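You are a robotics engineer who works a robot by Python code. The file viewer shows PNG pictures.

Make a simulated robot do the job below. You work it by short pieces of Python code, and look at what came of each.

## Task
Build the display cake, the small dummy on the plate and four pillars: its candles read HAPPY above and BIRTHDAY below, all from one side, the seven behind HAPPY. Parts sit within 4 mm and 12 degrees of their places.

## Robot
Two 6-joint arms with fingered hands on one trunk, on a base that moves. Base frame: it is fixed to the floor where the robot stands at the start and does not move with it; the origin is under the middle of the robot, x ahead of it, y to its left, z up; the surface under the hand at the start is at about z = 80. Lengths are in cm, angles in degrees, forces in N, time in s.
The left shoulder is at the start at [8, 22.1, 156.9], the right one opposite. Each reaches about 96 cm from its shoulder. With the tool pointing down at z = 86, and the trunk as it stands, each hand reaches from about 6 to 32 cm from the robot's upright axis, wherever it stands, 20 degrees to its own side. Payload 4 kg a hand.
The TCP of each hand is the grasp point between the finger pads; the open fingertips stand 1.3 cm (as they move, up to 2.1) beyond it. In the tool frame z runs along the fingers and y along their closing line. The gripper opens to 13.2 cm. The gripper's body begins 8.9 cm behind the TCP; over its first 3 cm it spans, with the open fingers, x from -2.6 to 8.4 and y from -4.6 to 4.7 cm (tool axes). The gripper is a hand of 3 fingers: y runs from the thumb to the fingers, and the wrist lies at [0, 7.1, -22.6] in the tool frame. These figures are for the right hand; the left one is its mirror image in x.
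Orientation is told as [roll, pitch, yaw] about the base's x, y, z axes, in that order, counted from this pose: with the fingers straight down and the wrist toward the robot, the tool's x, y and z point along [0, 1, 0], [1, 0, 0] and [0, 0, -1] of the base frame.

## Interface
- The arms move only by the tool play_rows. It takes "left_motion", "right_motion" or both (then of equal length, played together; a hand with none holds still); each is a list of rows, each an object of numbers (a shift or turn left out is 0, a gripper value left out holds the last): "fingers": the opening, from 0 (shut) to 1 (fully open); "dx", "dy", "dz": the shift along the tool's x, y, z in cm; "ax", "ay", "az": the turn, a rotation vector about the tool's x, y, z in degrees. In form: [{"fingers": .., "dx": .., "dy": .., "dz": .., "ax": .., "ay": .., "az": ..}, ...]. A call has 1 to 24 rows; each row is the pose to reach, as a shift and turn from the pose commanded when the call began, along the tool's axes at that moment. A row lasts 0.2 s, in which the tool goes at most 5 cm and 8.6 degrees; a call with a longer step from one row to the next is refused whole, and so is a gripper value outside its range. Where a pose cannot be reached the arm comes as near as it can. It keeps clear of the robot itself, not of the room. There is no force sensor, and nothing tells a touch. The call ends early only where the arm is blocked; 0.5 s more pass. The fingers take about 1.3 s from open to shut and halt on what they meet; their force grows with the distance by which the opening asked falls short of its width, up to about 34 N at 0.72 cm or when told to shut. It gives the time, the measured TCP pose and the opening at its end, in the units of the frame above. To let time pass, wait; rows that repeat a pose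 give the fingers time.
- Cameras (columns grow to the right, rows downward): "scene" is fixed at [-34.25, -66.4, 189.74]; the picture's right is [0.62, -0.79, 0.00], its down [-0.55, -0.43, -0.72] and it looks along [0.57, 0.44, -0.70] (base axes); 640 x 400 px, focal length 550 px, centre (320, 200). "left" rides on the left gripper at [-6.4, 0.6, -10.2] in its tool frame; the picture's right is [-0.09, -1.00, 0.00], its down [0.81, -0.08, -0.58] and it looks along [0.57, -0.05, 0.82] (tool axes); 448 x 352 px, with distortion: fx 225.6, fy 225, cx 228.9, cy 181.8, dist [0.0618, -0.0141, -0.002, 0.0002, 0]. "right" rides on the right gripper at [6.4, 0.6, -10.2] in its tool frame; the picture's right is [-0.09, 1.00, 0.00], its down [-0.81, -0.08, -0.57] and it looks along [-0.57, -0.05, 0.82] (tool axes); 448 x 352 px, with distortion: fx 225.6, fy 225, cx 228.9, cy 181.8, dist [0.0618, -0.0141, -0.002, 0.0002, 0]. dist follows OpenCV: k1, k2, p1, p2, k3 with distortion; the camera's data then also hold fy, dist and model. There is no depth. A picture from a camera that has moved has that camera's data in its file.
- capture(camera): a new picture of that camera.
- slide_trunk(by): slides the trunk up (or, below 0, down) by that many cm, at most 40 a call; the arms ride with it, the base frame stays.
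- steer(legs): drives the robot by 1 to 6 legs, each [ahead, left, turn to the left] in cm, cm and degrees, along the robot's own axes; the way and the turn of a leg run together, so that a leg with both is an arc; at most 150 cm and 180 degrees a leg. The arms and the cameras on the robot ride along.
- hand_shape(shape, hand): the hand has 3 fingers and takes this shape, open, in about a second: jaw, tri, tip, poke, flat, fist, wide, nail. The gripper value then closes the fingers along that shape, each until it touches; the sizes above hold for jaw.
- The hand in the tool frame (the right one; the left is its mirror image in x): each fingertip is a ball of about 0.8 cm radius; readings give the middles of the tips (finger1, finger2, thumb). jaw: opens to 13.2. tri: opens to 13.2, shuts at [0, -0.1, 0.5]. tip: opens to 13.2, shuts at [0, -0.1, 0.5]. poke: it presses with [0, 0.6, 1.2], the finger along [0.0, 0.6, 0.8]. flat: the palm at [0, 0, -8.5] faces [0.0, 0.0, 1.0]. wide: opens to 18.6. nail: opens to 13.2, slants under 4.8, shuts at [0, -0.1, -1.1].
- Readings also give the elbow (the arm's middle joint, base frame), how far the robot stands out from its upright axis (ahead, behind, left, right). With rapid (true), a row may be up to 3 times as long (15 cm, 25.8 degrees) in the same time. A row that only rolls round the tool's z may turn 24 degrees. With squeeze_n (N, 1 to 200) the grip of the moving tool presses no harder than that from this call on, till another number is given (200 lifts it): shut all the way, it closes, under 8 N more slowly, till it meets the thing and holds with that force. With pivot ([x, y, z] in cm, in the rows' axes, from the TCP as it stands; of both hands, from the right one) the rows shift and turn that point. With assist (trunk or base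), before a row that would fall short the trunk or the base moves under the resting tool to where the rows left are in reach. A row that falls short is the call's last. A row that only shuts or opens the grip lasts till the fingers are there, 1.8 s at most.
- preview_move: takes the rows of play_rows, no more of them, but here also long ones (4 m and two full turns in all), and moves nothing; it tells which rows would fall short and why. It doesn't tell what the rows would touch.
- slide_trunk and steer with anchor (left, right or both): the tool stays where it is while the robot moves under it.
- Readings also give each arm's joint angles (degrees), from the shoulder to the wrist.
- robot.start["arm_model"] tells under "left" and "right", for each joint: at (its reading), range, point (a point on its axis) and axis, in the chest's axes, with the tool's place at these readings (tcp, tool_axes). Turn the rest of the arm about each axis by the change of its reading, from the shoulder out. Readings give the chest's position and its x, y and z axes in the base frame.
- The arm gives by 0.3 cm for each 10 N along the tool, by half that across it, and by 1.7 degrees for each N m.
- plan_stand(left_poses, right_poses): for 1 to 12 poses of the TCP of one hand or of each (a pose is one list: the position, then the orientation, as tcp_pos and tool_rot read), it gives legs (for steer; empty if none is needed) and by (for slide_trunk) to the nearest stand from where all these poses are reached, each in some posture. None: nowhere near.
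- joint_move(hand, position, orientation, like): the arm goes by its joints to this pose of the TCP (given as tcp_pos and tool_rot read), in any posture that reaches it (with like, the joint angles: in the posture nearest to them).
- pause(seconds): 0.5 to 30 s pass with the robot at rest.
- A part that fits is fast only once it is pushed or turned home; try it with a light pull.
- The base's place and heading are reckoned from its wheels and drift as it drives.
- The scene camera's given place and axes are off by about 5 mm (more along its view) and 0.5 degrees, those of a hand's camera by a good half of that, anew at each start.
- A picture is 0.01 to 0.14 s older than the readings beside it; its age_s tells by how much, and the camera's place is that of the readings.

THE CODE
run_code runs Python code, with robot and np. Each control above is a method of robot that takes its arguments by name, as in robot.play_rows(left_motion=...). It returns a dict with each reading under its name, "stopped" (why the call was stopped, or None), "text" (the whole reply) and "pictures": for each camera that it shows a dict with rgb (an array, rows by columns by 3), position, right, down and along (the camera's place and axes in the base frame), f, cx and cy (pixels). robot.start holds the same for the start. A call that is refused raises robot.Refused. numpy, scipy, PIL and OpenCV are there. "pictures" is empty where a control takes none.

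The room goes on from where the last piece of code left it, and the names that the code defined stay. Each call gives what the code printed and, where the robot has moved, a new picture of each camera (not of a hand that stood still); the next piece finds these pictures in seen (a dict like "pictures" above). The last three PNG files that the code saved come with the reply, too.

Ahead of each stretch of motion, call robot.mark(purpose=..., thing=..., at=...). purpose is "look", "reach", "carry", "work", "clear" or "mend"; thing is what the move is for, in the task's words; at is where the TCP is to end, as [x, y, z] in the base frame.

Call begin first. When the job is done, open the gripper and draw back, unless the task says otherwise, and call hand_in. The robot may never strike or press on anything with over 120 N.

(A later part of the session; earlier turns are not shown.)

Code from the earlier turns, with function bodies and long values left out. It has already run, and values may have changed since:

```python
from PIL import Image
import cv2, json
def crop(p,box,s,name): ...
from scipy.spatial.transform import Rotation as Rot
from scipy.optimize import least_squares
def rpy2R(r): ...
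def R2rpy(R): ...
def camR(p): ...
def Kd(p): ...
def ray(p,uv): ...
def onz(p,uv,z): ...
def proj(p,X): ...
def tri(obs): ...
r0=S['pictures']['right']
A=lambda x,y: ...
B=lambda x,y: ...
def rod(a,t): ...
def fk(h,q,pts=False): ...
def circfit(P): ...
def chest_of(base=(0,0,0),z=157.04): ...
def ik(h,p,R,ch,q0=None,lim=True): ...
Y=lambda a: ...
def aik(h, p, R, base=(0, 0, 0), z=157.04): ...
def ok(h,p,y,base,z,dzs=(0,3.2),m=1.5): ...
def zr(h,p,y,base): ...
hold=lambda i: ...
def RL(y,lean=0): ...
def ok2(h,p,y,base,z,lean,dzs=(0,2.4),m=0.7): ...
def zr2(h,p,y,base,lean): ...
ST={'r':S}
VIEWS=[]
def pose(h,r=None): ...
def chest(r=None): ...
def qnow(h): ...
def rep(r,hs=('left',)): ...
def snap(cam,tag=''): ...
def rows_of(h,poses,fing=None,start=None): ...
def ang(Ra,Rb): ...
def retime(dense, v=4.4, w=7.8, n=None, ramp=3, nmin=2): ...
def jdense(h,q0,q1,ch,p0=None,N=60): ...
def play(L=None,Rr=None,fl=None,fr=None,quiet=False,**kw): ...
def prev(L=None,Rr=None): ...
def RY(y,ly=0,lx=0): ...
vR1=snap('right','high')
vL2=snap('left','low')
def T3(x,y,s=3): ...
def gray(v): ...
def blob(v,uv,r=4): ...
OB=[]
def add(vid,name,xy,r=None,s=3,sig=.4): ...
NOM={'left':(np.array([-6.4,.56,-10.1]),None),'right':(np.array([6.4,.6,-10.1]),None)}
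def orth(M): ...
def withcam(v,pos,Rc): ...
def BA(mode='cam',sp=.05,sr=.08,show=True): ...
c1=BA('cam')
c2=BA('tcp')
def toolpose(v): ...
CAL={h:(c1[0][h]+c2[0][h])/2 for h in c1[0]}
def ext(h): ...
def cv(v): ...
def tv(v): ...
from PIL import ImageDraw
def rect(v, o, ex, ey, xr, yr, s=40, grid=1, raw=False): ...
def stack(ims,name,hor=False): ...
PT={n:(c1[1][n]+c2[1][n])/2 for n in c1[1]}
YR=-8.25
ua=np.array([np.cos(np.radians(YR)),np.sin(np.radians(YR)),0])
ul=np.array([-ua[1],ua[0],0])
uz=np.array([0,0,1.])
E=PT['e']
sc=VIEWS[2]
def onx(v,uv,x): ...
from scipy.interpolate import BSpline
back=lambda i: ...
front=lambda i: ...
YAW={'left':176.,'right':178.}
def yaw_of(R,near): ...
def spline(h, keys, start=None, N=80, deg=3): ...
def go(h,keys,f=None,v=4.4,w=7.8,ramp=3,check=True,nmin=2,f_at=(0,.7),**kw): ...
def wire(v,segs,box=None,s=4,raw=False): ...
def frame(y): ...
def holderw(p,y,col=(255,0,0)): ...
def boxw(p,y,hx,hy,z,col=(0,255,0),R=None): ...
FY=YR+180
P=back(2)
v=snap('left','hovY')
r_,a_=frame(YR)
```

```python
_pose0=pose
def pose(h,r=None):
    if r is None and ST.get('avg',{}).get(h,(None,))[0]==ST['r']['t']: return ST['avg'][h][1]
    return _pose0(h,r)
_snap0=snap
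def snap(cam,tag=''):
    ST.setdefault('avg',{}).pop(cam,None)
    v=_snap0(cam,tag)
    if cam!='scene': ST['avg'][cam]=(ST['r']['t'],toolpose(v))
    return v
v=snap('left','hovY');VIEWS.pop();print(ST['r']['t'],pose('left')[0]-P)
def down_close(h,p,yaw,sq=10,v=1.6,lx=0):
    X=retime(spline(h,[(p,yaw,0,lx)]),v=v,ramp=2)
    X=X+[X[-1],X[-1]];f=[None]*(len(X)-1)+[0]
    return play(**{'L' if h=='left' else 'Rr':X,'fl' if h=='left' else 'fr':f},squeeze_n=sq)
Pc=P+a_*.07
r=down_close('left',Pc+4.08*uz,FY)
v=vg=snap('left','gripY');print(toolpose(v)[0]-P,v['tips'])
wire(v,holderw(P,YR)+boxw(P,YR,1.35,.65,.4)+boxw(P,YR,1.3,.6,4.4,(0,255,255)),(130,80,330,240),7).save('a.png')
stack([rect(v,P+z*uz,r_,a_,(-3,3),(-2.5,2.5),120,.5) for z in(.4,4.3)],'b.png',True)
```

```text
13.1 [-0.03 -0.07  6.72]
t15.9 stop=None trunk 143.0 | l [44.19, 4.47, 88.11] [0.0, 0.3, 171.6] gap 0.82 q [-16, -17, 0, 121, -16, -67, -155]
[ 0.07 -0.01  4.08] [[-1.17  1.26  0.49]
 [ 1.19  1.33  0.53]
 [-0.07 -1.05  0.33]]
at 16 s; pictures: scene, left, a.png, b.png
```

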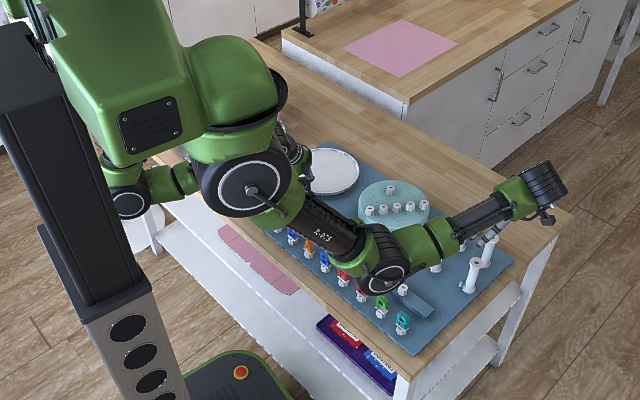

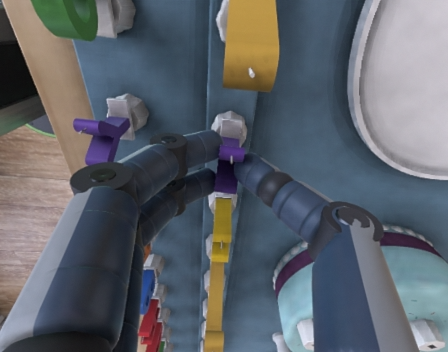

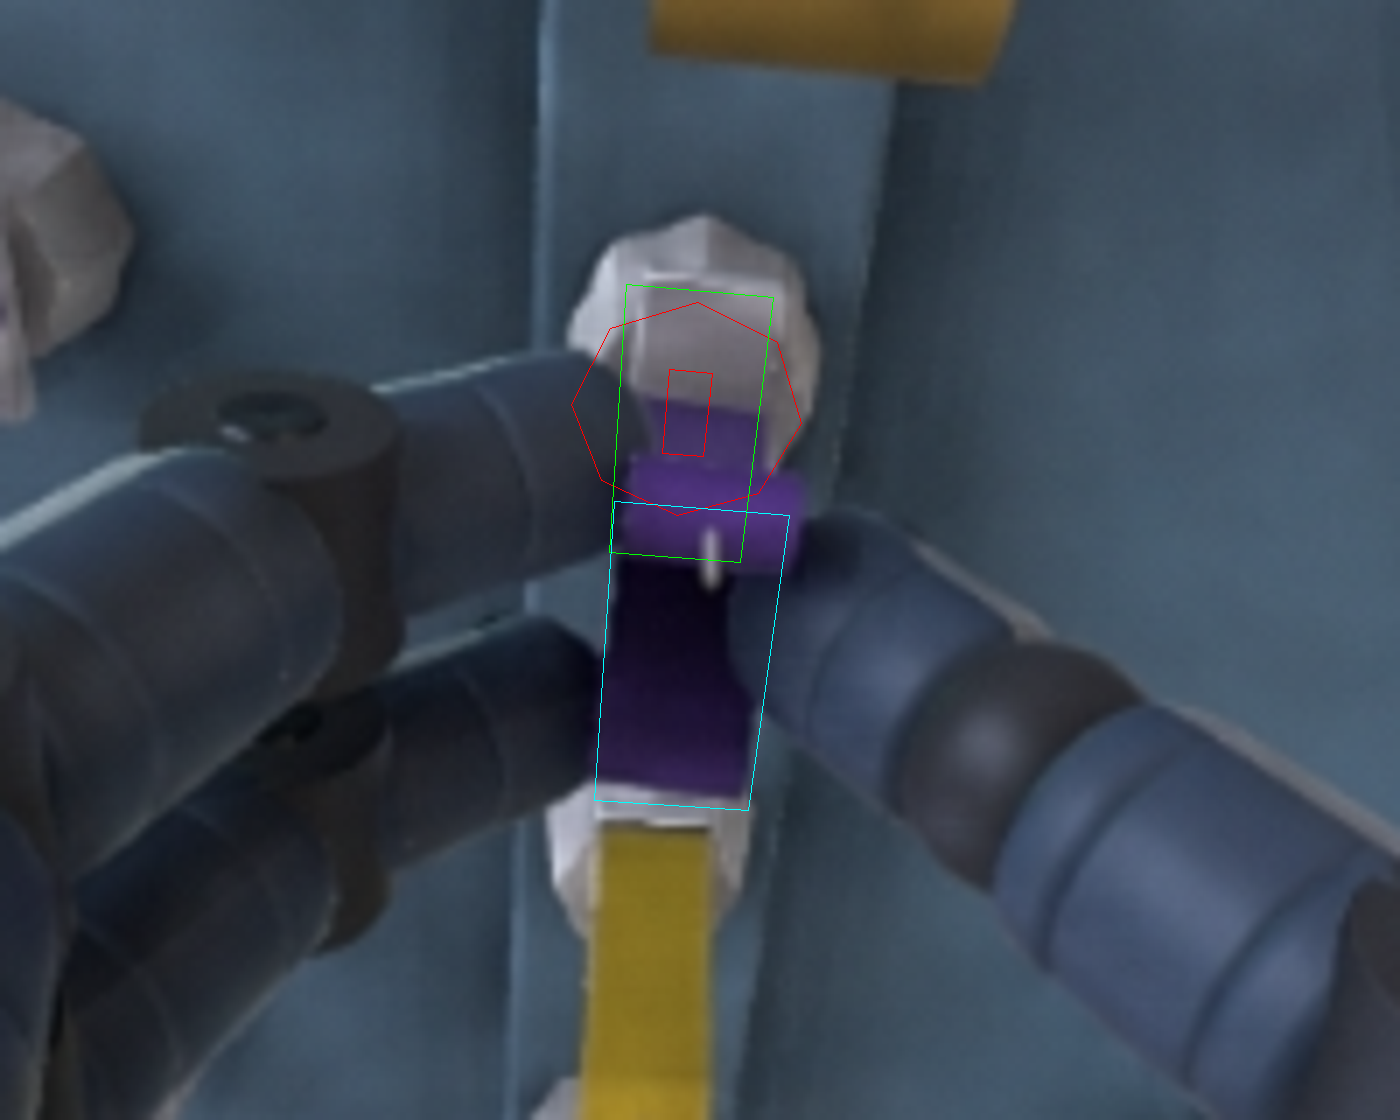

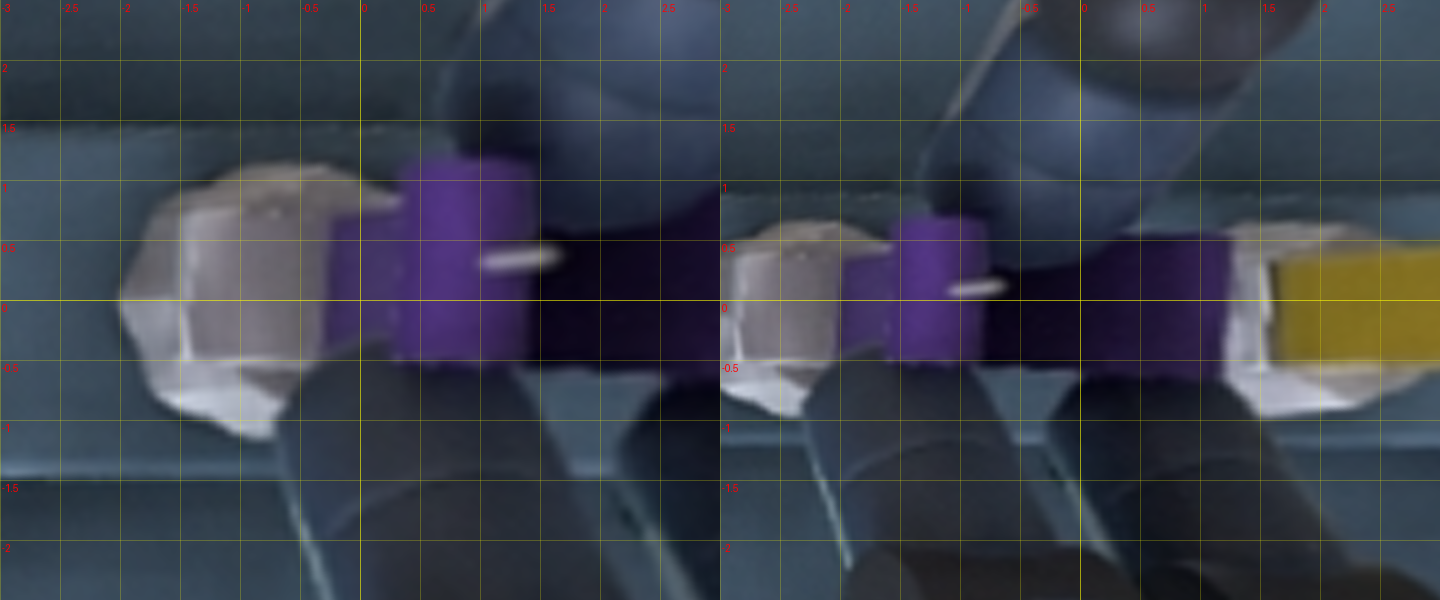

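```python
S5=PT['s5'];YD=46.8
robot.mark(purpose='carry',thing='candle Y',at=list(S5+4.1*uz))
p0,_=pose('left')
r=go('left',[(p0+3.5*uz,FY)],v=1.6,ramp=2,check=False)
v=vl=snap('left','liftY');w=snap('right','liftY');print(toolpose(v)[0]-P,v['tips'])
def toolrect(v,z,xr=(-3,3),yr=(-2.5,2.5),s=120):
    # plane at tool depth z; picture right = tool x, up = -tool y (left hand)
    return rect(tv(v),[0,0,z],[1,0,0],[0,-1,0],xr,yr,s,.5,raw=True)
stack([toolrect(vg,3.68),toolrect(vl,3.68)],'a.png',True)
wire(v,holderw(P,YR),(130,60,330,220),7).save('b.png')
uv=proj(cv(w),P+3*uz)[0].astype(int);wire(w,holderw(P,YR),(uv[0]-50,uv[1]-40,uv[0]+50,uv[1]+40),10).rotate(180).save('c.png')
```

```text
t17.3 stop=None trunk 143.0 | l [44.01, 4.44, 91.75] [0.4, -0.1, 171.6] gap 0.76 q [-16, -15, 0, 126, -15, -73, -157]
[-0.07  0.02  7.67] [[-1.17  1.26  0.49]
 [ 1.19  1.33  0.53]
 [-0.07 -1.05  0.33]]
at 17 s; pictures: scene, left, a.png, b.png, c.png
```

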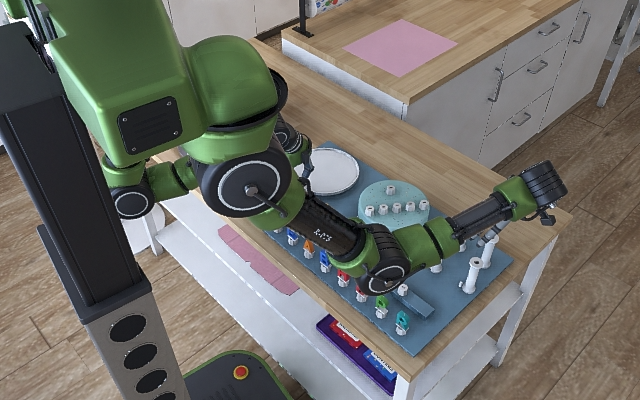

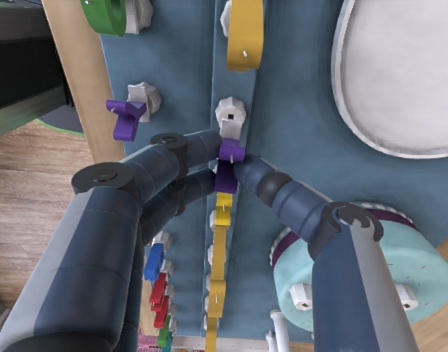

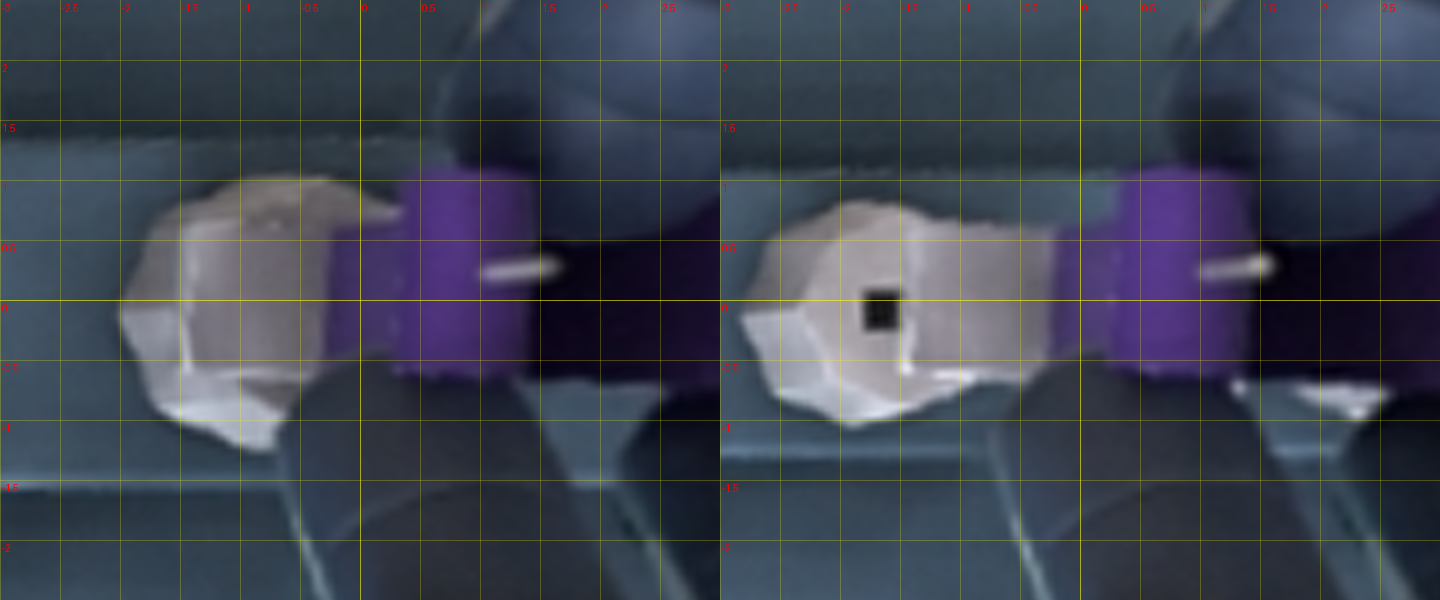

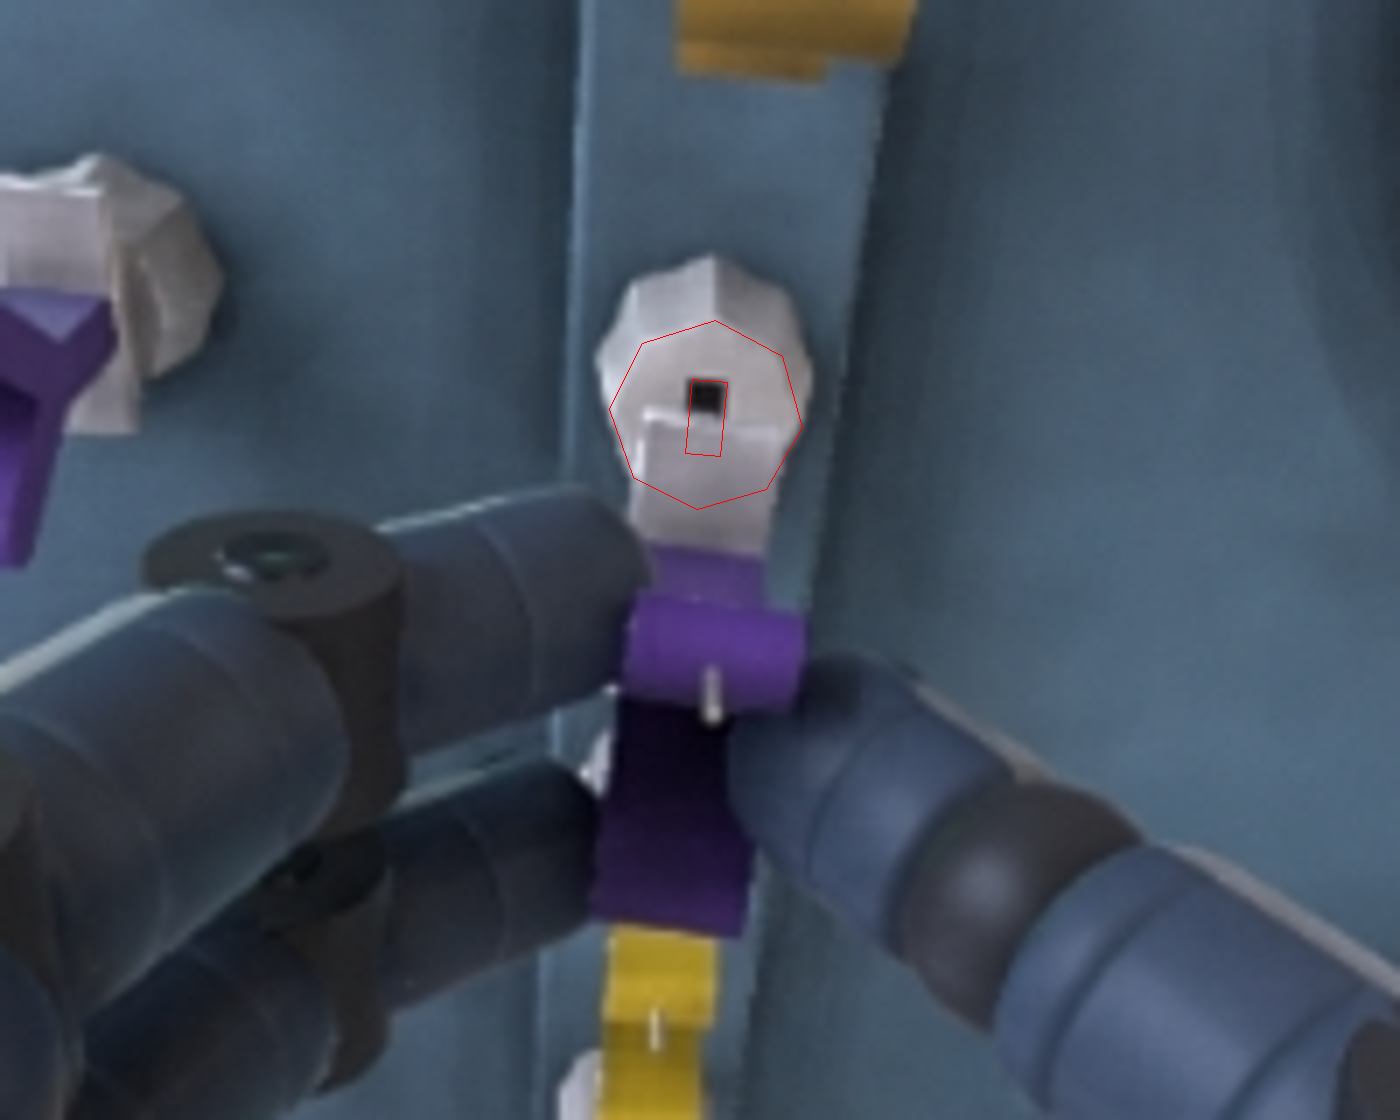

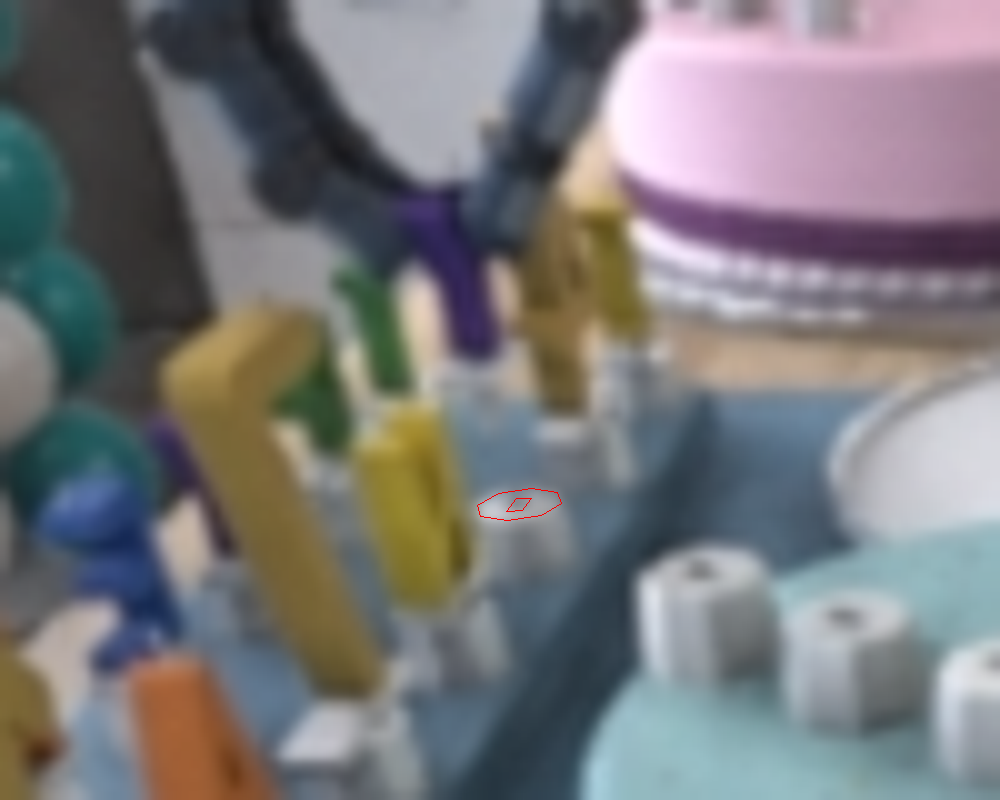

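```python
from scipy.ndimage import map_coordinates,gaussian_filter
HM=dict(R=1.1,H=2.0,sx=.43,sy=.2)
def lab(v):
    if 'lab' not in v: v['lab']=cv2.cvtColor(v['rgb'].astype(np.float32)/255,cv2.COLOR_RGB2Lab).astype(float)
    return v['lab']
def occ_mask(v,cand=None,fingers=True):
    # cand: (half width, top depth, bottom depth) in tool frame
    t=tv(v);m=np.zeros(v['rgb'].shape[:2],np.uint8)
    def hull(P): cv2.fillConvexPoly(m,cv2.convexHull(proj(t,P).round().astype(np.int32)),1)
    sph=np.array([[np.cos(a)*np.cos(b),np.sin(a)*np.cos(b),np.sin(b)] for a in np.arange(0,6.28,.5) for b in(-1.2,-.6,0,.6,1.2)])
    if fingers:
        for k,tp in enumerate(v['tips']):
            s=np.sign(tp[1]);kn=np.array([tp[0],s*min(abs(tp[1])+2.2,max(4.9,abs(tp[1]))),-.9 if k<2 else -1.7]);pp=np.array([tp[0],s*5.2,-5])
            hull(np.r_[tp+.92*sph,kn+1.2*sph]);hull(np.r_[kn+1.2*sph,pp+1.5*sph]);hull(np.r_[pp+1.5*sph,np.array([tp[0],s*3.5,-7.5])+1.5*sph])
    if cand: hull(np.array([[x*cand[0],y*.8,z] for x in(-1,1) for y in(-1,1) for z in cand[1:]]))
    return m
def holder_edges(p,y,cpos,M=HM,slot=True,top=True):
    r_,a=frame(y);t=np.radians(np.arange(0,361,45));O=p+M['R']*(np.cos(t)[:,None]*r_+np.sin(t)[:,None]*a);Bm=O-M['H']*uz
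    vis=[np.dot((O[i]+O[i+1])/2-p,cpos-(O[i]+O[i+1])/2)>0 for i in range(8)];Eg=[]
    for i in range(8):
        if vis[i]:
            Eg.append((Bm[i],Bm[i+1],1,'b%d'%i))
            if top: Eg.append((O[i],O[i+1],.5,'t%d'%i))
        else: Eg.append((O[i],O[i+1],1,'t%d'%i))
        if vis[i]!=vis[i-1]: Eg.append((O[i],Bm[i],1,'v%d'%i))
    if slot:
        Q=np.array([[1,1],[1,-1],[-1,-1],[-1,1],[1,1]]);Sq=p+Q[:,:1]*M['sx']*r_+Q[:,1:]*M['sy']*a
        Eg+=[(Sq[i],Sq[i+1],2,'s%d'%i) for i in range(4)]
    return Eg
def edgefit(items,x0,prior,rng=(3,2,1.5,1.2),wl=(1,1.5,1.5)):
    # items: list of (view(cam), mask, model(x)->edges)
    x=np.array(x0,float);x0=x.copy()
    for R_ in rng:
        ms=[]
        for k,(c,mask,model) in enumerate(items):
            Lb=lab(c)
            for a,b,w,nm in model(x):
                ua_,ub=proj(c,[a,b]);Ln=np.linalg.norm(ub-ua_)
                if Ln<1.5: continue
                tg_=(ub-ua_)/Ln;nr=np.array([-tg_[1],tg_[0]]);ns=max(1,int(Ln/1.5))
                for u in (.2+.6*(np.arange(ns)+.5)/ns):
                    q=proj(c,a+(b-a)*u)[0]
                    if not(4<q[0]<Lb.shape[1]-5 and 4<q[1]<Lb.shape[0]-5) or (mask is not None and mask[int(round(q[1])),int(round(q[0]))]): continue
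                    s=np.arange(-R_-.6,R_+.61,.2);pts=q+s[:,None]*nr
                    pr=np.array([np.mean([map_coordinates(Lb[...,ch_],[(pts+o*tg_)[:,1],(pts+o*tg_)[:,0]],order=1) for o in(-.5,0,.5)],0)*wl[ch_] for ch_ in range(3)])
                    g=np.linalg.norm(pr[:,6:]-pr[:,:-6],axis=0);ss=s[3:-3];j=np.argmax(g*np.exp(-.25*(ss/R_)**2))
                    if g[j]<2.0: continue
                    ww=np.clip(g-.7*g[j],0,None)*(np.abs(ss-ss[j])<1.1);o=(ww*ss).sum()/ww.sum()
                    ms.append((k,nm,u,q+o*nr,nr,w*min(1,g[j]/10)))
        def f(xx):
            Ed=[{e[3]:e for e in it[2](xx)} for it in items];out=np.zeros(len(ms))
            for k in range(len(items)):
                I=[i for i,m in enumerate(ms) if m[0]==k and m[1] in Ed[k]]
                if not I: continue
                Pp=np.array([Ed[k][ms[i][1]][0]+(Ed[k][ms[i][1]][1]-Ed[k][ms[i][1]][0])*ms[i][2] for i in I]);q=proj(items[k][0],Pp)
                out[I]=[np.dot(q[j]-ms[i][3],ms[i][4])*np.sqrt(ms[i][5])/.4 for j,i in enumerate(I)]
            return np.r_[out,(xx-x0)/prior]
        r=least_squares(f,x,loss='soft_l1',x_scale=prior,diff_step=None);x=r.x
    return x,np.sqrt(np.mean(r.fun[:len(ms)]**2))*.4,ms
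def show_fit(c,edges,ms=None,half=32,s=8,ctr=None,k=0):
    uv=proj(c,ctr if ctr is not None else np.mean([e[0] for e in edges],0))[0].astype(int);box=(uv[0]-half,uv[1]-half,uv[0]+half,uv[1]+half)
    im=wire(c,[(np.array(e[:2]),(255,0,0)) for e in edges],box,s,raw=True);d=ImageDraw.Draw(im)
    for m in ms or []:
        if m[0]==k: q=(m[3]+.5-box[:2])*s-.5;d.ellipse([q[0]-1,q[1]-1,q[0]+1,q[1]+1],fill=(0,255,0))
    return im
ims=[]
for v,p,y,cd in[(vl,P,YR,(1.55,-.5,4.1)),(r0|{'cam':'right','tcp':VIEWS[1]['tcp'],'R':VIEWS[1]['R'],'tips':VIEWS[1]['tips']},PT['s4'],YD,None),(VIEWS[4],E,YR,None)]:
    c=cv(v);mk=occ_mask(v,cd)
    md=lambda x:holder_edges(p+[x[0],x[1],0],y+x[2],c['position'],dict(R=x[3],H=x[4],sx=x[5],sy=x[6]))
    x,e,ms=edgefit([(c,mk,md)],[0,0,0,1.1,2,.43,.2],np.array([.3,.3,3,.2,.4,.2,.2]));print(x.round(3),e,len(ms));ims.append(show_fit(c,md(x),ms))
stack(ims,'a.png',True)
```

```text
[-0.02 -0.06 -4.23  1.24  2.33  0.5   0.2 ] 0.5781158851417825 81
[ 0.1   0.16  0.1   1.11 -0.02  0.41  0.21] 0.1959931234964032 113
[-0.   -0.   -0.92  1.13  2.    0.41  0.19] 0.40750124701130397 111
at 17 s; pictures: a.png
```

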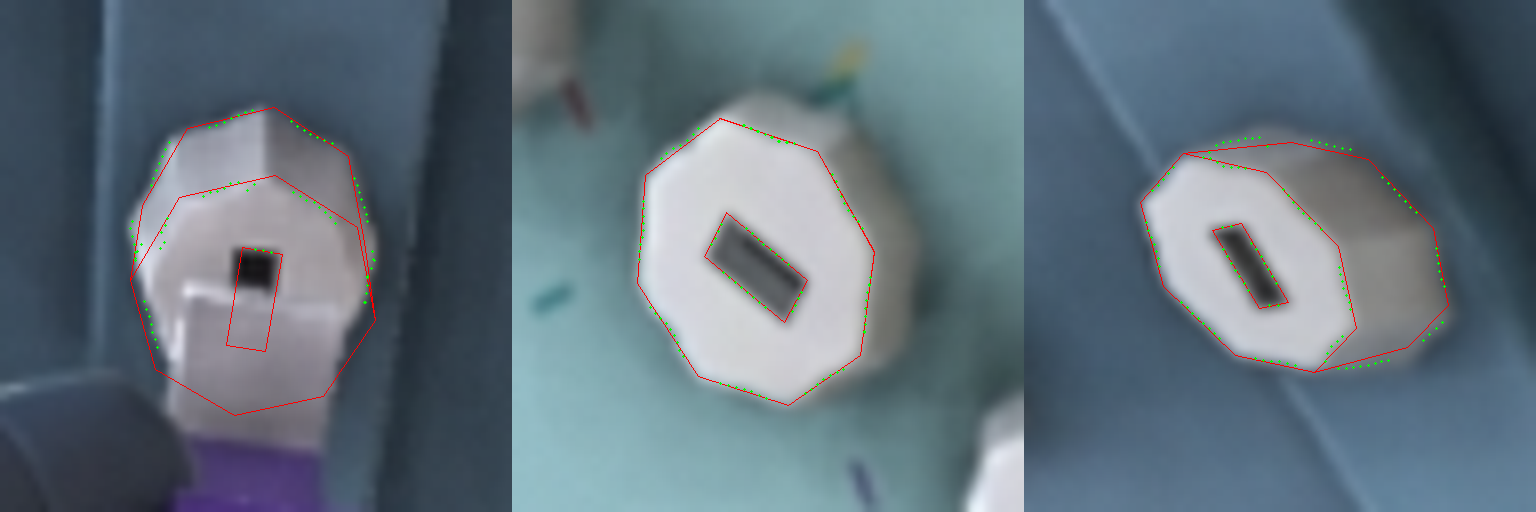

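```python
HM=dict(R=1.11,Rb=1.3,H=1.9,sx=.41,sy=.2)
def holder_edges(p,y,cpos,M=None,slot=True,top=True,tag=''):
    M=M or HM
    r_,a=frame(y);t=np.radians(np.arange(0,361,45));U=(np.cos(t)[:,None]*r_+np.sin(t)[:,None]*a);O=p+M['R']*U;Bm=p+M['Rb']*U-M['H']*uz
    vis=[np.dot(np.cross(Bm[i]-O[i],O[i+1]-O[i]),cpos-O[i])>0 for i in range(8)];Eg=[]
    for i in range(8):
        if vis[i]:
            Eg.append((Bm[i],Bm[i+1],1,'b%d'%i+tag))
            gap=np.linalg.norm(np.cross(Bm[i]-O[i],(cpos-O[i])/np.linalg.norm(cpos-O[i])))
            nn=np.cross(Bm[i]-O[i],O[i+1]-O[i]);nn/=np.linalg.norm(nn)
            if top and np.dot(nn,cpos-O[i])/np.linalg.norm(cpos-O[i])>.3: Eg.append((O[i],O[i+1],.4,'t%d'%i+tag))
        else: Eg.append((O[i],O[i+1],1,'t%d'%i+tag))
        if vis[i]!=vis[i-1]: Eg.append((O[i],Bm[i],.7,'v%d'%i+tag))
    if slot:
        Q=np.array([[1,1],[1,-1],[-1,-1],[-1,1],[1,1]]);Sq=p+Q[:,:1]*M['sx']*r_+Q[:,1:]*M['sy']*a
        Eg+=[(Sq[i],Sq[i+1],2,'s%d'%i+tag) for i in range(4)]
    return Eg
ims=[]
for v,p,y,cd in[(vl,P,YR,(1.45,-.5,3.9)),(vg,P,YR,(1.45,-.5,3.9)),(VIEWS[1],PT['s4']+[.1,.16,0],YD,None),(VIEWS[4],E,YR,None)]:
    c=cv(v);mk=occ_mask(v,cd)
    md=lambda x:holder_edges(p+[x[0],x[1],0],y+x[2],c['position'],dict(R=1.11,Rb=x[3],H=x[4],sx=.41,sy=.2))
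    x,e,ms=edgefit([(c,mk,md)],[0,0,0,1.3,1.9],np.array([.3,.3,2,.1,.2]),rng=(2,1.5,1.2));print(x.round(3),e,len(ms));ims.append(show_fit(c,md(x),ms,half=28,s=7))
stack(ims,'a.png',True)
```

```text
[-0.03  0.04  0.43  1.31  1.64] 0.14887245915729588 62
[ 0.06 -0.04 -0.1   1.33  1.88] 0.15596238207650914 29
[ 0.    0.   -0.53  1.3   1.73] 0.28380846097402906 96
[-0.01 -0.   -0.25  1.3   1.69] 0.13061712374028542 100
at 17 s; pictures: a.png
```

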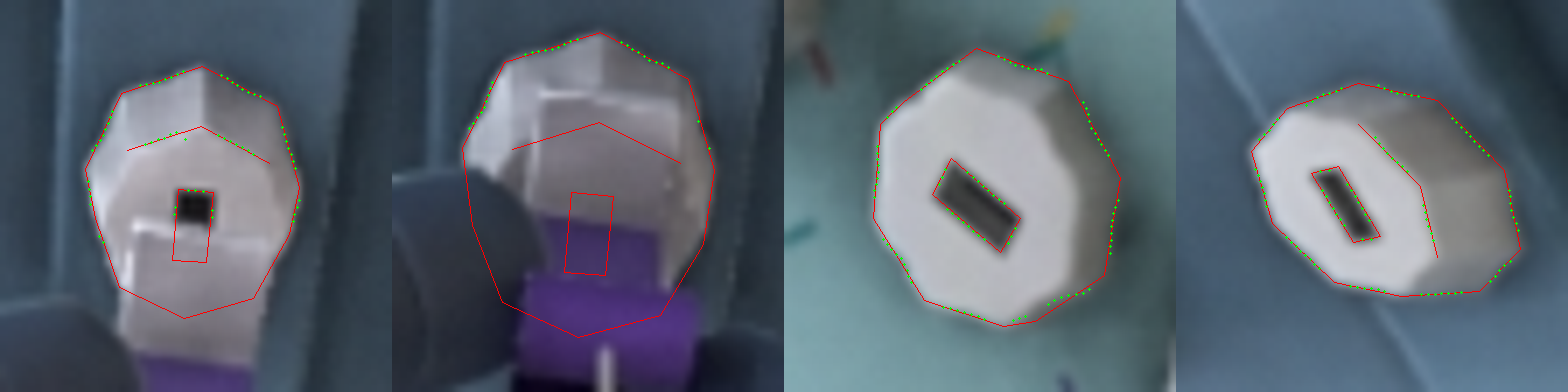

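```python
HM=dict(R=1.11,Rb=1.3,H=1.7,sx=.41,sy=.2)
def fit_holder(v,p,y,cand=None,others=(),pri=(.3,.3,1.5),rng=(3,2,1.5,1.2),pr=True):
    c=cv(v);mk=occ_mask(v,cand)
    def md(x):
        Eg=holder_edges(p+[x[0],x[1],0],y+x[2],c['position'])
        for k,(q,yq) in enumerate(others): Eg+=holder_edges(p+[x[0],x[1],0]+rod([0,0,1],x[2])@(q-p),yq+x[2],c['position'],tag='o%d'%k)
        return Eg
    x,e,ms=edgefit([(c,mk,md)],[0,0,0],np.array(pri),rng=rng)
    tp,tR=toolpose(v);pw=p+[x[0],x[1],0];ht=(pw-tp)@tR
    if pr: print('holder',pw,'d',x.round(2),'rms %.2f n %d'%(e,len(ms)),'in tool',ht)
    return dict(p=pw,yaw=y+x[2],t=ht,im=show_fit(c,md(x),ms,half=36,s=7,ctr=pw+uz*.6))
CD=(1.45,-.5,3.9)
fg=fit_holder(vg,P,YR,CD);fl=fit_holder(vl,P,YR,CD)
HG=fg['t']
Rt=Y(YD+180);T=S5-Rt@HG
r=go('left',[(pose('left')[0]+[1,0,5],FY),([56,-2,100.5],FY+20),(T+[0,2,7],YD+180),(T+6*uz,YD+180),(T+3.2*uz,YD+180)])
if r:
    v=vh=snap('left','hov s5');w=snap('right','hov s5')
    fh=fit_holder(v,S5,YD,CD,[(PT['s4'],YD)]);fh1=fit_holder(v,S5,YD,CD)
    stack([toolrect(v,3.68,s=84),fh['im']],'a.png',True)
    uv=proj(cv(w),S5+3*uz)[0].astype(int);r_,a_=frame(YD)
    rect(w,fh['p'],r_,uz,(-5,3),(-2.5,9),90,1).save('b.png')
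```

```text
holder [44.11  4.5  83.94] d [ 0.06  0.05 -0.11] rms 0.16 n 27 in tool [-0.06  0.04  4.07]
holder [44.02  4.49 83.94] d [-0.03  0.03  0.43] rms 0.16 n 61 in tool [-0.08 -0.06  7.67]
t21.3 stop=None trunk 143.0 | l [61.78, -23.89, 96.34] [-0.2, 0.3, -133.4] gap 0.70 q [-33, 48, 0, 46, -40, -96, -88]
holder [ 61.48 -23.86  89.36] d [-0.07 -0.01 -0.03] rms 0.30 n 166 in tool [-0.19  0.22  7.01]
holder [ 61.47 -23.86  89.36] d [-0.07 -0.01  0.64] rms 0.28 n 64 in tool [-0.19  0.22  7.01]
at 21 s; pictures: scene, left, a.png, b.png
```

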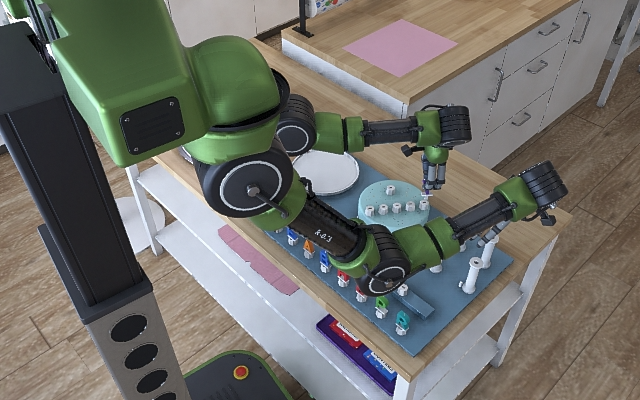

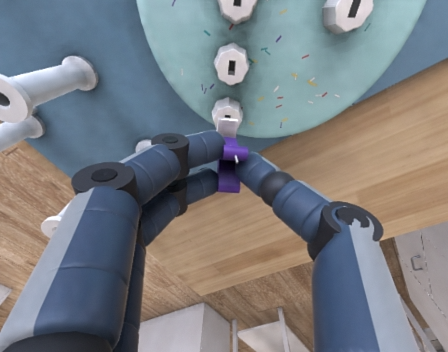

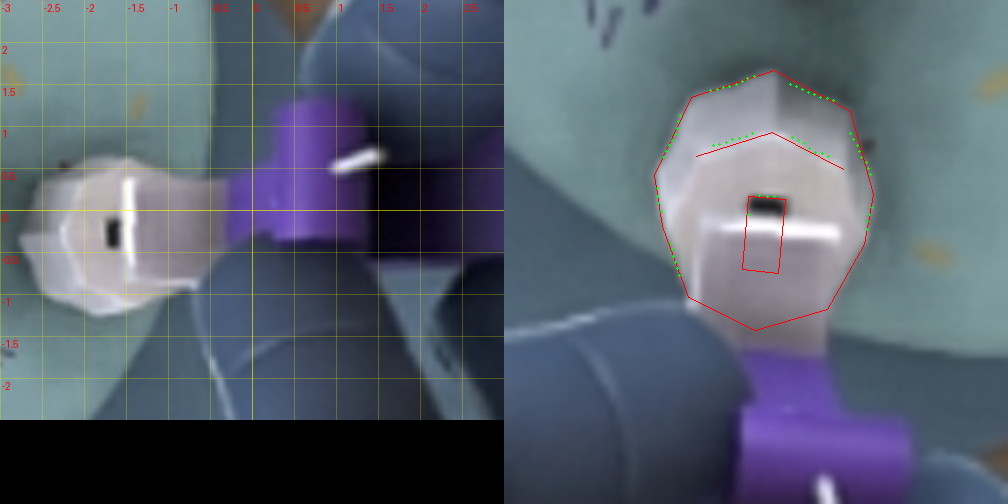

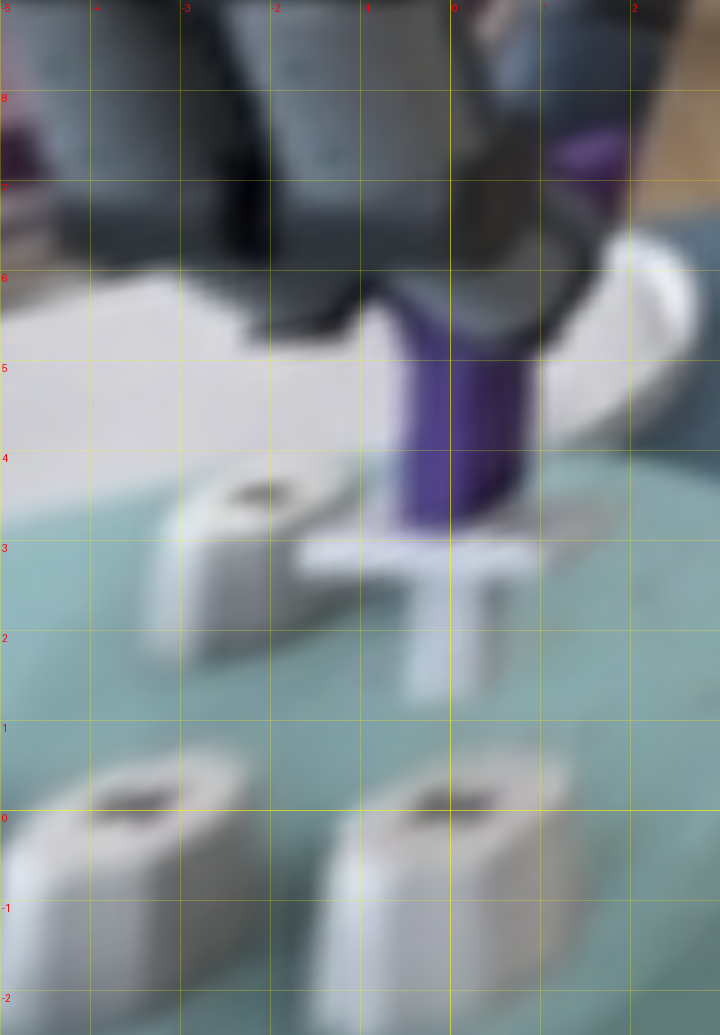

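```python
bowl=lambda h0,h1,ur=.95:[(-.95,h1),(ur-.7,h1),(ur-.2,h1-(h1-h0)*.15),(ur,(h0+h1)/2),(ur-.2,h0+(h1-h0)*.15),(ur-.7,h0),(-.95,h0)]
STEM=[(-.95,.5),(-.95,4.05)]
LET={'Y':[[(-.95,4.05),(0,2.4),(.95,4.05)],[(0,2.4),(0,.4)]],
 'H':[STEM,[(.95,.5),(.95,4.05)],[(-.95,2.4),(.95,2.4)]],
 'A':[[(-.95,.6),(0,4.05),(.95,.6)],[(-.6,1.7),(.6,1.7)]],
 'P':[STEM,bowl(2.3,4.05)],'R':[STEM,bowl(2.4,4.05),[(0,2.4),(.95,.6)]],
 'B':[STEM,bowl(2.45,4.05,.85),bowl(.7,2.45)],
 'D':[STEM,[(-.95,4.05),(0,4.05),(.65,3.6),(.95,2.8),(.95,2),(.65,1.15),(0,.7),(-.95,.7)]],
 'T':[[(-.95,4.05),(.95,4.05)],[(0,4.05),(0,.4)]],
 'I':[[(-.6,4.05),(.6,4.05)],[(0,4.05),(0,.4)],[(-.6,.7),(.6,.7)]],
 '7':[[(-1.65,7.85),(1.65,7.85),(-.4,.6)]]}
def sdf(L,u,h):
    w=.55 if L=='7' else .35;hl=2.25 if L=='7' else 1.35;d=np.maximum(np.abs(u)-hl,np.abs(h-.2)-.2);dp=d.copy()
    for pl in LET[L]:
        for a,b in zip(pl,pl[1:]):
            a=np.array(a);b=np.array(b);t=np.clip(((u-a[0])*(b-a)[0]+(h-a[1])*(b-a)[1])/np.sum((b-a)**2),0,1)
            d=np.minimum(d,np.hypot(u-a[0]-t*(b-a)[0],h-a[1]-t*(b-a)[1])-w)
    return d,dp
def letter_edges(L,z0,mirror=1,h='left'):
    # edges in candle frame (x tool, y tool, z down, origin under plate)
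    cp=ext(h)[0];cu,chh=cp[0],z0-cp[2];angs=np.arctan2(np.linspace(-3,9,700)-cu,chh) if cu<0 else np.arctan2(np.linspace(3,-9,700)-cu,chh)
    t=np.zeros(len(angs))
    for i in range(120):
        u=cu+t*np.sin(angs);hh=chh-t*np.cos(angs);d,dp=sdf(L,u*mirror,hh);t=np.minimum(t+d,40)
    hit=d<.01;pl=hit&(dp<.012);Eg=[];P2=np.c_[u,hh];i0=None;k=0
    def side(a,b,w):
        nonlocal k
        for s in(-1,1): Eg.append((np.array([a[0],s*w,-a[1]]),np.array([b[0],s*w,-b[1]]),1,'e%d'%k));k+=1
    def cross(a,w,wt):
        nonlocal k
        Eg.append((np.array([a[0],-w*1.2,-a[1]]),np.array([a[0],w*1.2,-a[1]]),wt,'c%d'%k));k+=1
    for i in range(1,len(angs)):
        jump=hit[i]!=hit[i-1] or (hit[i] and (np.linalg.norm(P2[i]-P2[i-1])>.45 or pl[i]!=pl[i-1]))
        if i0 is not None and (jump or angs[i]*0+abs(angs[i]-angs[i0])>.012):
            if abs(angs[i-1]-angs[i0])>.006: side(P2[i0],P2[i-1],.65 if pl[i0] else .6)
            i0=None
        if jump:
            j=i if (hit[i] and (not hit[i-1] or t[i]<t[i-1])) else i-1
            cross(P2[j],.6,1 if (pl[i] or pl[i-1] or hit[i]!=hit[i-1]) else .4)
        if hit[i] and i0 is None: i0=i
    return Eg
def fing_mask(v,rr=.8):
    t=tv(v);m=np.zeros(v['rgb'].shape[:2],np.uint8)
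    sph=np.array([[np.cos(a)*np.cos(b),np.sin(a)*np.cos(b),np.sin(b)] for a in np.arange(0,6.28,.3) for b in(-1.3,-.9,-.45,0,.45,.9,1.3)])
    for k,tp in enumerate(v['tips']):
        kn=tp+np.array([0,np.sign(tp[1])*2.2,-1.2 if k<2 else -2])
        cv2.fillConvexPoly(m,cv2.convexHull(proj(t,np.r_[tp+rr*sph,kn+1.1*sph]).round().astype(np.int32)),1)
    return m
def cand_pose(x,z0):
    Rm=Rot.from_rotvec(np.radians(x[3:6])).as_matrix();g=np.array([0,0,.45])
    return g+x[:3]+Rm@(np.array([0,0,z0])-g),Rm
def fit_cand(v,L,z0,x0=None,mirror=1,pri=(.12,.15,.05,6,3,5),rng=(4,2.5,1.5,1.2),pr=True,s=7):
    t=tv(v);Eg=letter_edges(L,z0,mirror,v['cam']);mk=fing_mask(v)
    def md(x):
        o,Rm=cand_pose(x,z0);return [(o+Rm@a,o+Rm@b,w,n) for a,b,w,n in Eg]
    x,e,ms=edgefit([(t,mk,md)],np.zeros(6) if x0 is None else x0,np.array(pri),rng=rng)
    o,Rm=cand_pose(x,z0);tip=o+Rm@[0,0,1.6]
    if pr: print('candle',x.round(2),'rms %.2f n %d'%(e,len(ms)),'plate',o,'tip',tip)
    return dict(x=x,o=o,R=Rm,tip=tip,im=show_fit(t,md(x),ms,half=46 if L!='7' else 56,s=s,ctr=[-.1,0,1 if L!='7' else 1.5]))
cg=fit_cand(vg,'Y',4.07);cl=fit_cand(vl,'Y',4.07);chh=fit_cand(vh,'Y',4.07,[0,0,0,-6,0,0])
stack([cg['im'],chh['im']],'a.png',True)
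```

```text
candle [-0.26  0.09 -0.36  0.74  2.12  4.28] rms 0.60 n 147 plate [-0.12  0.05  3.71] tip [-0.06  0.03  5.31]
candle [-0.29  0.09 -0.39  0.23  2.58  4.41] rms 0.61 n 146 plate [-0.13  0.08  3.67] tip [-0.05  0.07  5.27]
candle [-0.32  0.   -0.39 -5.13  2.59  4.74] rms 0.60 n 132 plate [-0.17  0.33  3.66] tip [-0.1   0.48  5.25]
at 21 s; pictures: a.png
```

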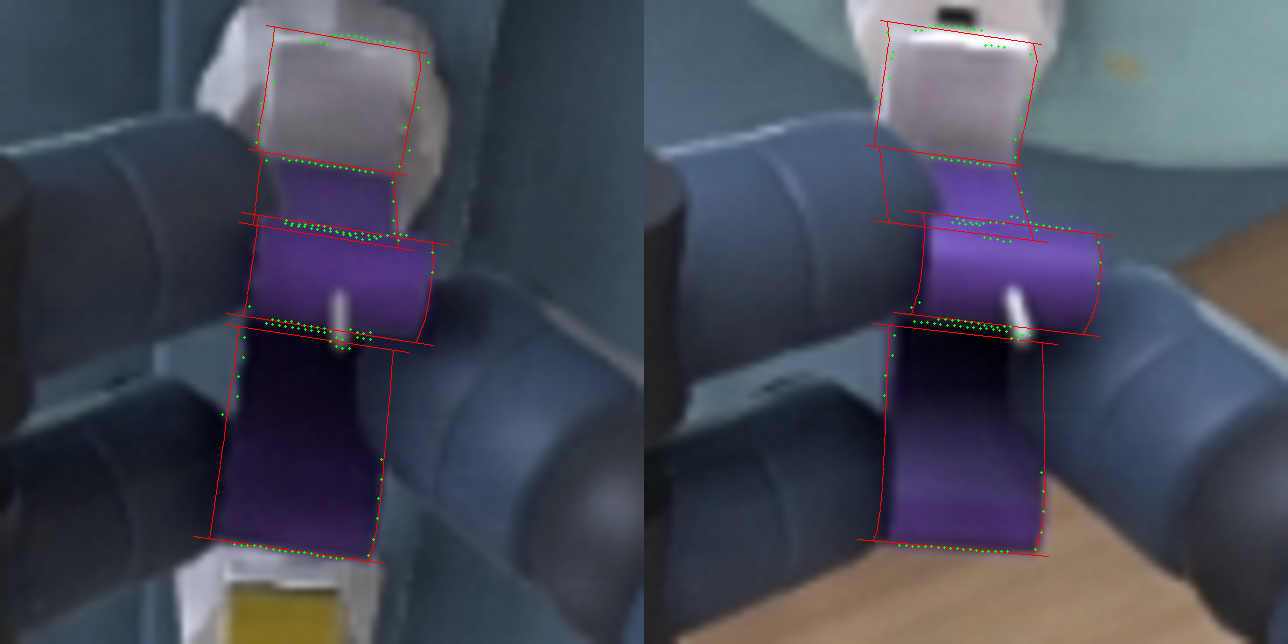

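```python
def inhand(cg,cn,HG,zs=.75):
    # tang tip and candle rotation in the tool frame now; cg: fit at the grasp, HG: rack slot in tool frame at the grasp
    tipx=HG[0]+cn['tip'][0]-cg['tip'][0]
    tipy=.5*(HG[1]+cn['tip'][1]-cg['tip'][1])+.5*cn['tip'][1]
    tipz=HG[2]+1.55+np.clip(cn['tip'][2]-cg['tip'][2],-.3,.3)
    rv=np.array([cn['x'][3],cn['x'][4]-cg['x'][4],cn['x'][5]*zs])
    return np.array([tipx,tipy,tipz]),Rot.from_rotvec(np.radians(rv)).as_matrix()
def target(slot,ytool,tip,Rc,hgt):
    Rt=Y(ytool)@Rc.T;return slot+hgt*uz-Rt@tip,Rt
def line(h,pts,v=1.2,w=4,ramp=2,hold=0,f=None,**kw):
    D=[pose(h)]+list(pts);X=retime(D,v=v,w=w,ramp=ramp);X+=[X[-1]]*hold
    return play(**{'L' if h=='left' else 'Rr':X,'fl' if h=='left' else 'fr':f},**kw)
def tiperr(v,fh,tip):
    tp,tR=toolpose(v);d=tp+tR@tip-fh['p'];r_,a_=frame(fh['yaw']);return np.array([d@r_,d@a_,d[2]])
tip,Rc=inhand(cg,chh,HG);print(tip,tiperr(vh,fh,tip))
Tg=target(fh['p'],YD+180,tip,Rc,.35);print(Tg[0],R2rpy(Tg[1]))
r=line('left',[Tg],squeeze_n=4)
def look(L,slot,y,c_prev,others=(),obs=True,mirror=1,z0=None,name='a.png'):
    global v,w,fh,cn,tip,Rc
    v=snap('left','ins '+L);z0=z0 or Z0
    fh=fit_holder(v,slot,y,(1.45 if L!='7' else 2.35,-.5,z0-.15),others,rng=(2.5,1.5,1.2))
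    cn=fit_cand(v,L,z0,c_prev['x'],mirror,pri=(.1,.12,.03,3,2,3),rng=(3,2,1.5,1.2),s=5)
    tip,Rc=inhand(cg,cn,HG);e=tiperr(v,fh,tip);print('tip',tip,'tip-slot (right,away,up)',e,'lean',np.degrees(Rot.from_matrix(Y(fh['yaw']+(180 if mirror==1 else 0)).T@toolpose(v)[1]@Rc).as_rotvec()))
    ims=[fh['im'],cn['im']]
    if obs:
        w=snap('right','ins '+L);ims.append(rect(w,fh['p'],frame(y)[0],uz,(-2.5,2.5),(-1,5),84,1))
    stack(ims,name,True);return e
Z0=4.07
e=look('Y',S5,YD,chh,[(PT['s4'],YD)])
```

```text
[-0.1   0.48  5.57] [ 0.09 -0.27  1.44]
[ 61.57 -23.96  95.3 ] [  -0.31    5.15 -129.66]
t22.5 stop=None trunk 143.0 | l [61.66, -24.06, 95.43] [-0.1, 4.9, -129.2] gap 0.69 q [-34, 51, 0, 37, -44, -96, -80]
holder [ 61.5  -23.92  89.36] d [-0.04 -0.07 -0.14] rms 0.37 n 162 in tool [-0.19  0.52  5.96]
candle [-0.29  0.03 -0.32 -4.56  3.24  4.36] rms 0.57 n 135 plate [-0.1   0.33  3.74] tip [-0.01  0.46  5.33]
tip [-0.01  0.46  5.65] tip-slot (right,away,up) [0.17 0.05 0.32] lean [ 0.42  0.88 -0.92]
at 23 s; pictures: scene, left, a.png
```

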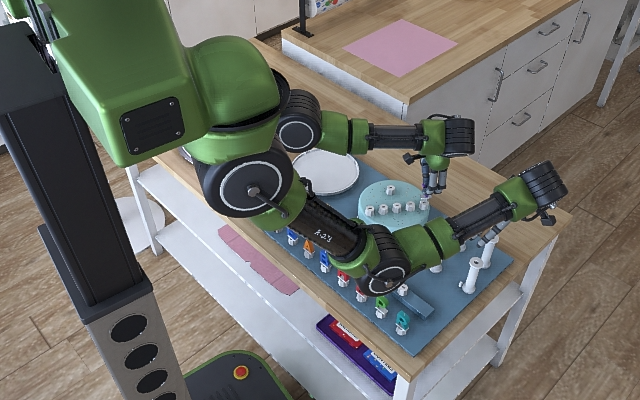

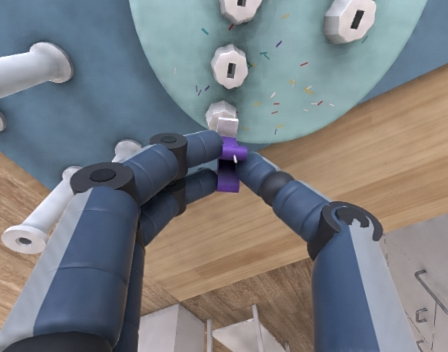

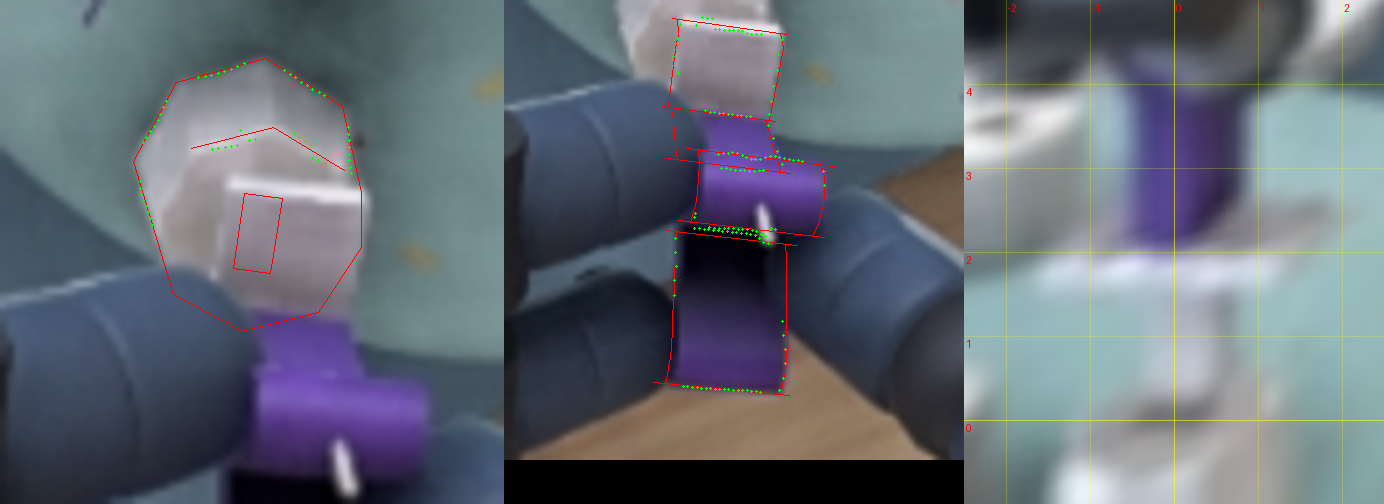

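```python
def shift(h,d,y):
    r_,a_=frame(y);p,R=pose(h);return p+d[0]*r_+d[1]*a_+d[2]*uz,R
r=line('left',[shift('left',[-.16,-.04,-.15],YD)])
e=look('Y',S5,YD,cn,[(PT['s4'],YD)])
```

```text
t23.5 stop=None trunk 143.0 | l [61.48, -23.88, 95.15] [-0.1, 4.9, -129.2] gap 0.67 q [-34, 51, 0, 38, -44, -97, -81]
holder [ 61.4  -23.9   89.36] d [-0.14 -0.05 -0.2 ] rms 0.38 n 157 in tool [-0.05  0.51  5.79]
candle [-0.28  0.02 -0.29 -5.1   3.56  3.74] rms 0.56 n 139 plate [-0.07  0.34  3.76] tip [0.03 0.49 5.35]
tip [0.03 0.5  5.67] tip-slot (right,away,up) [0.08 0.01 0.12] lean [-0.11  1.24 -1.42]
at 24 s; pictures: scene, a.png
```

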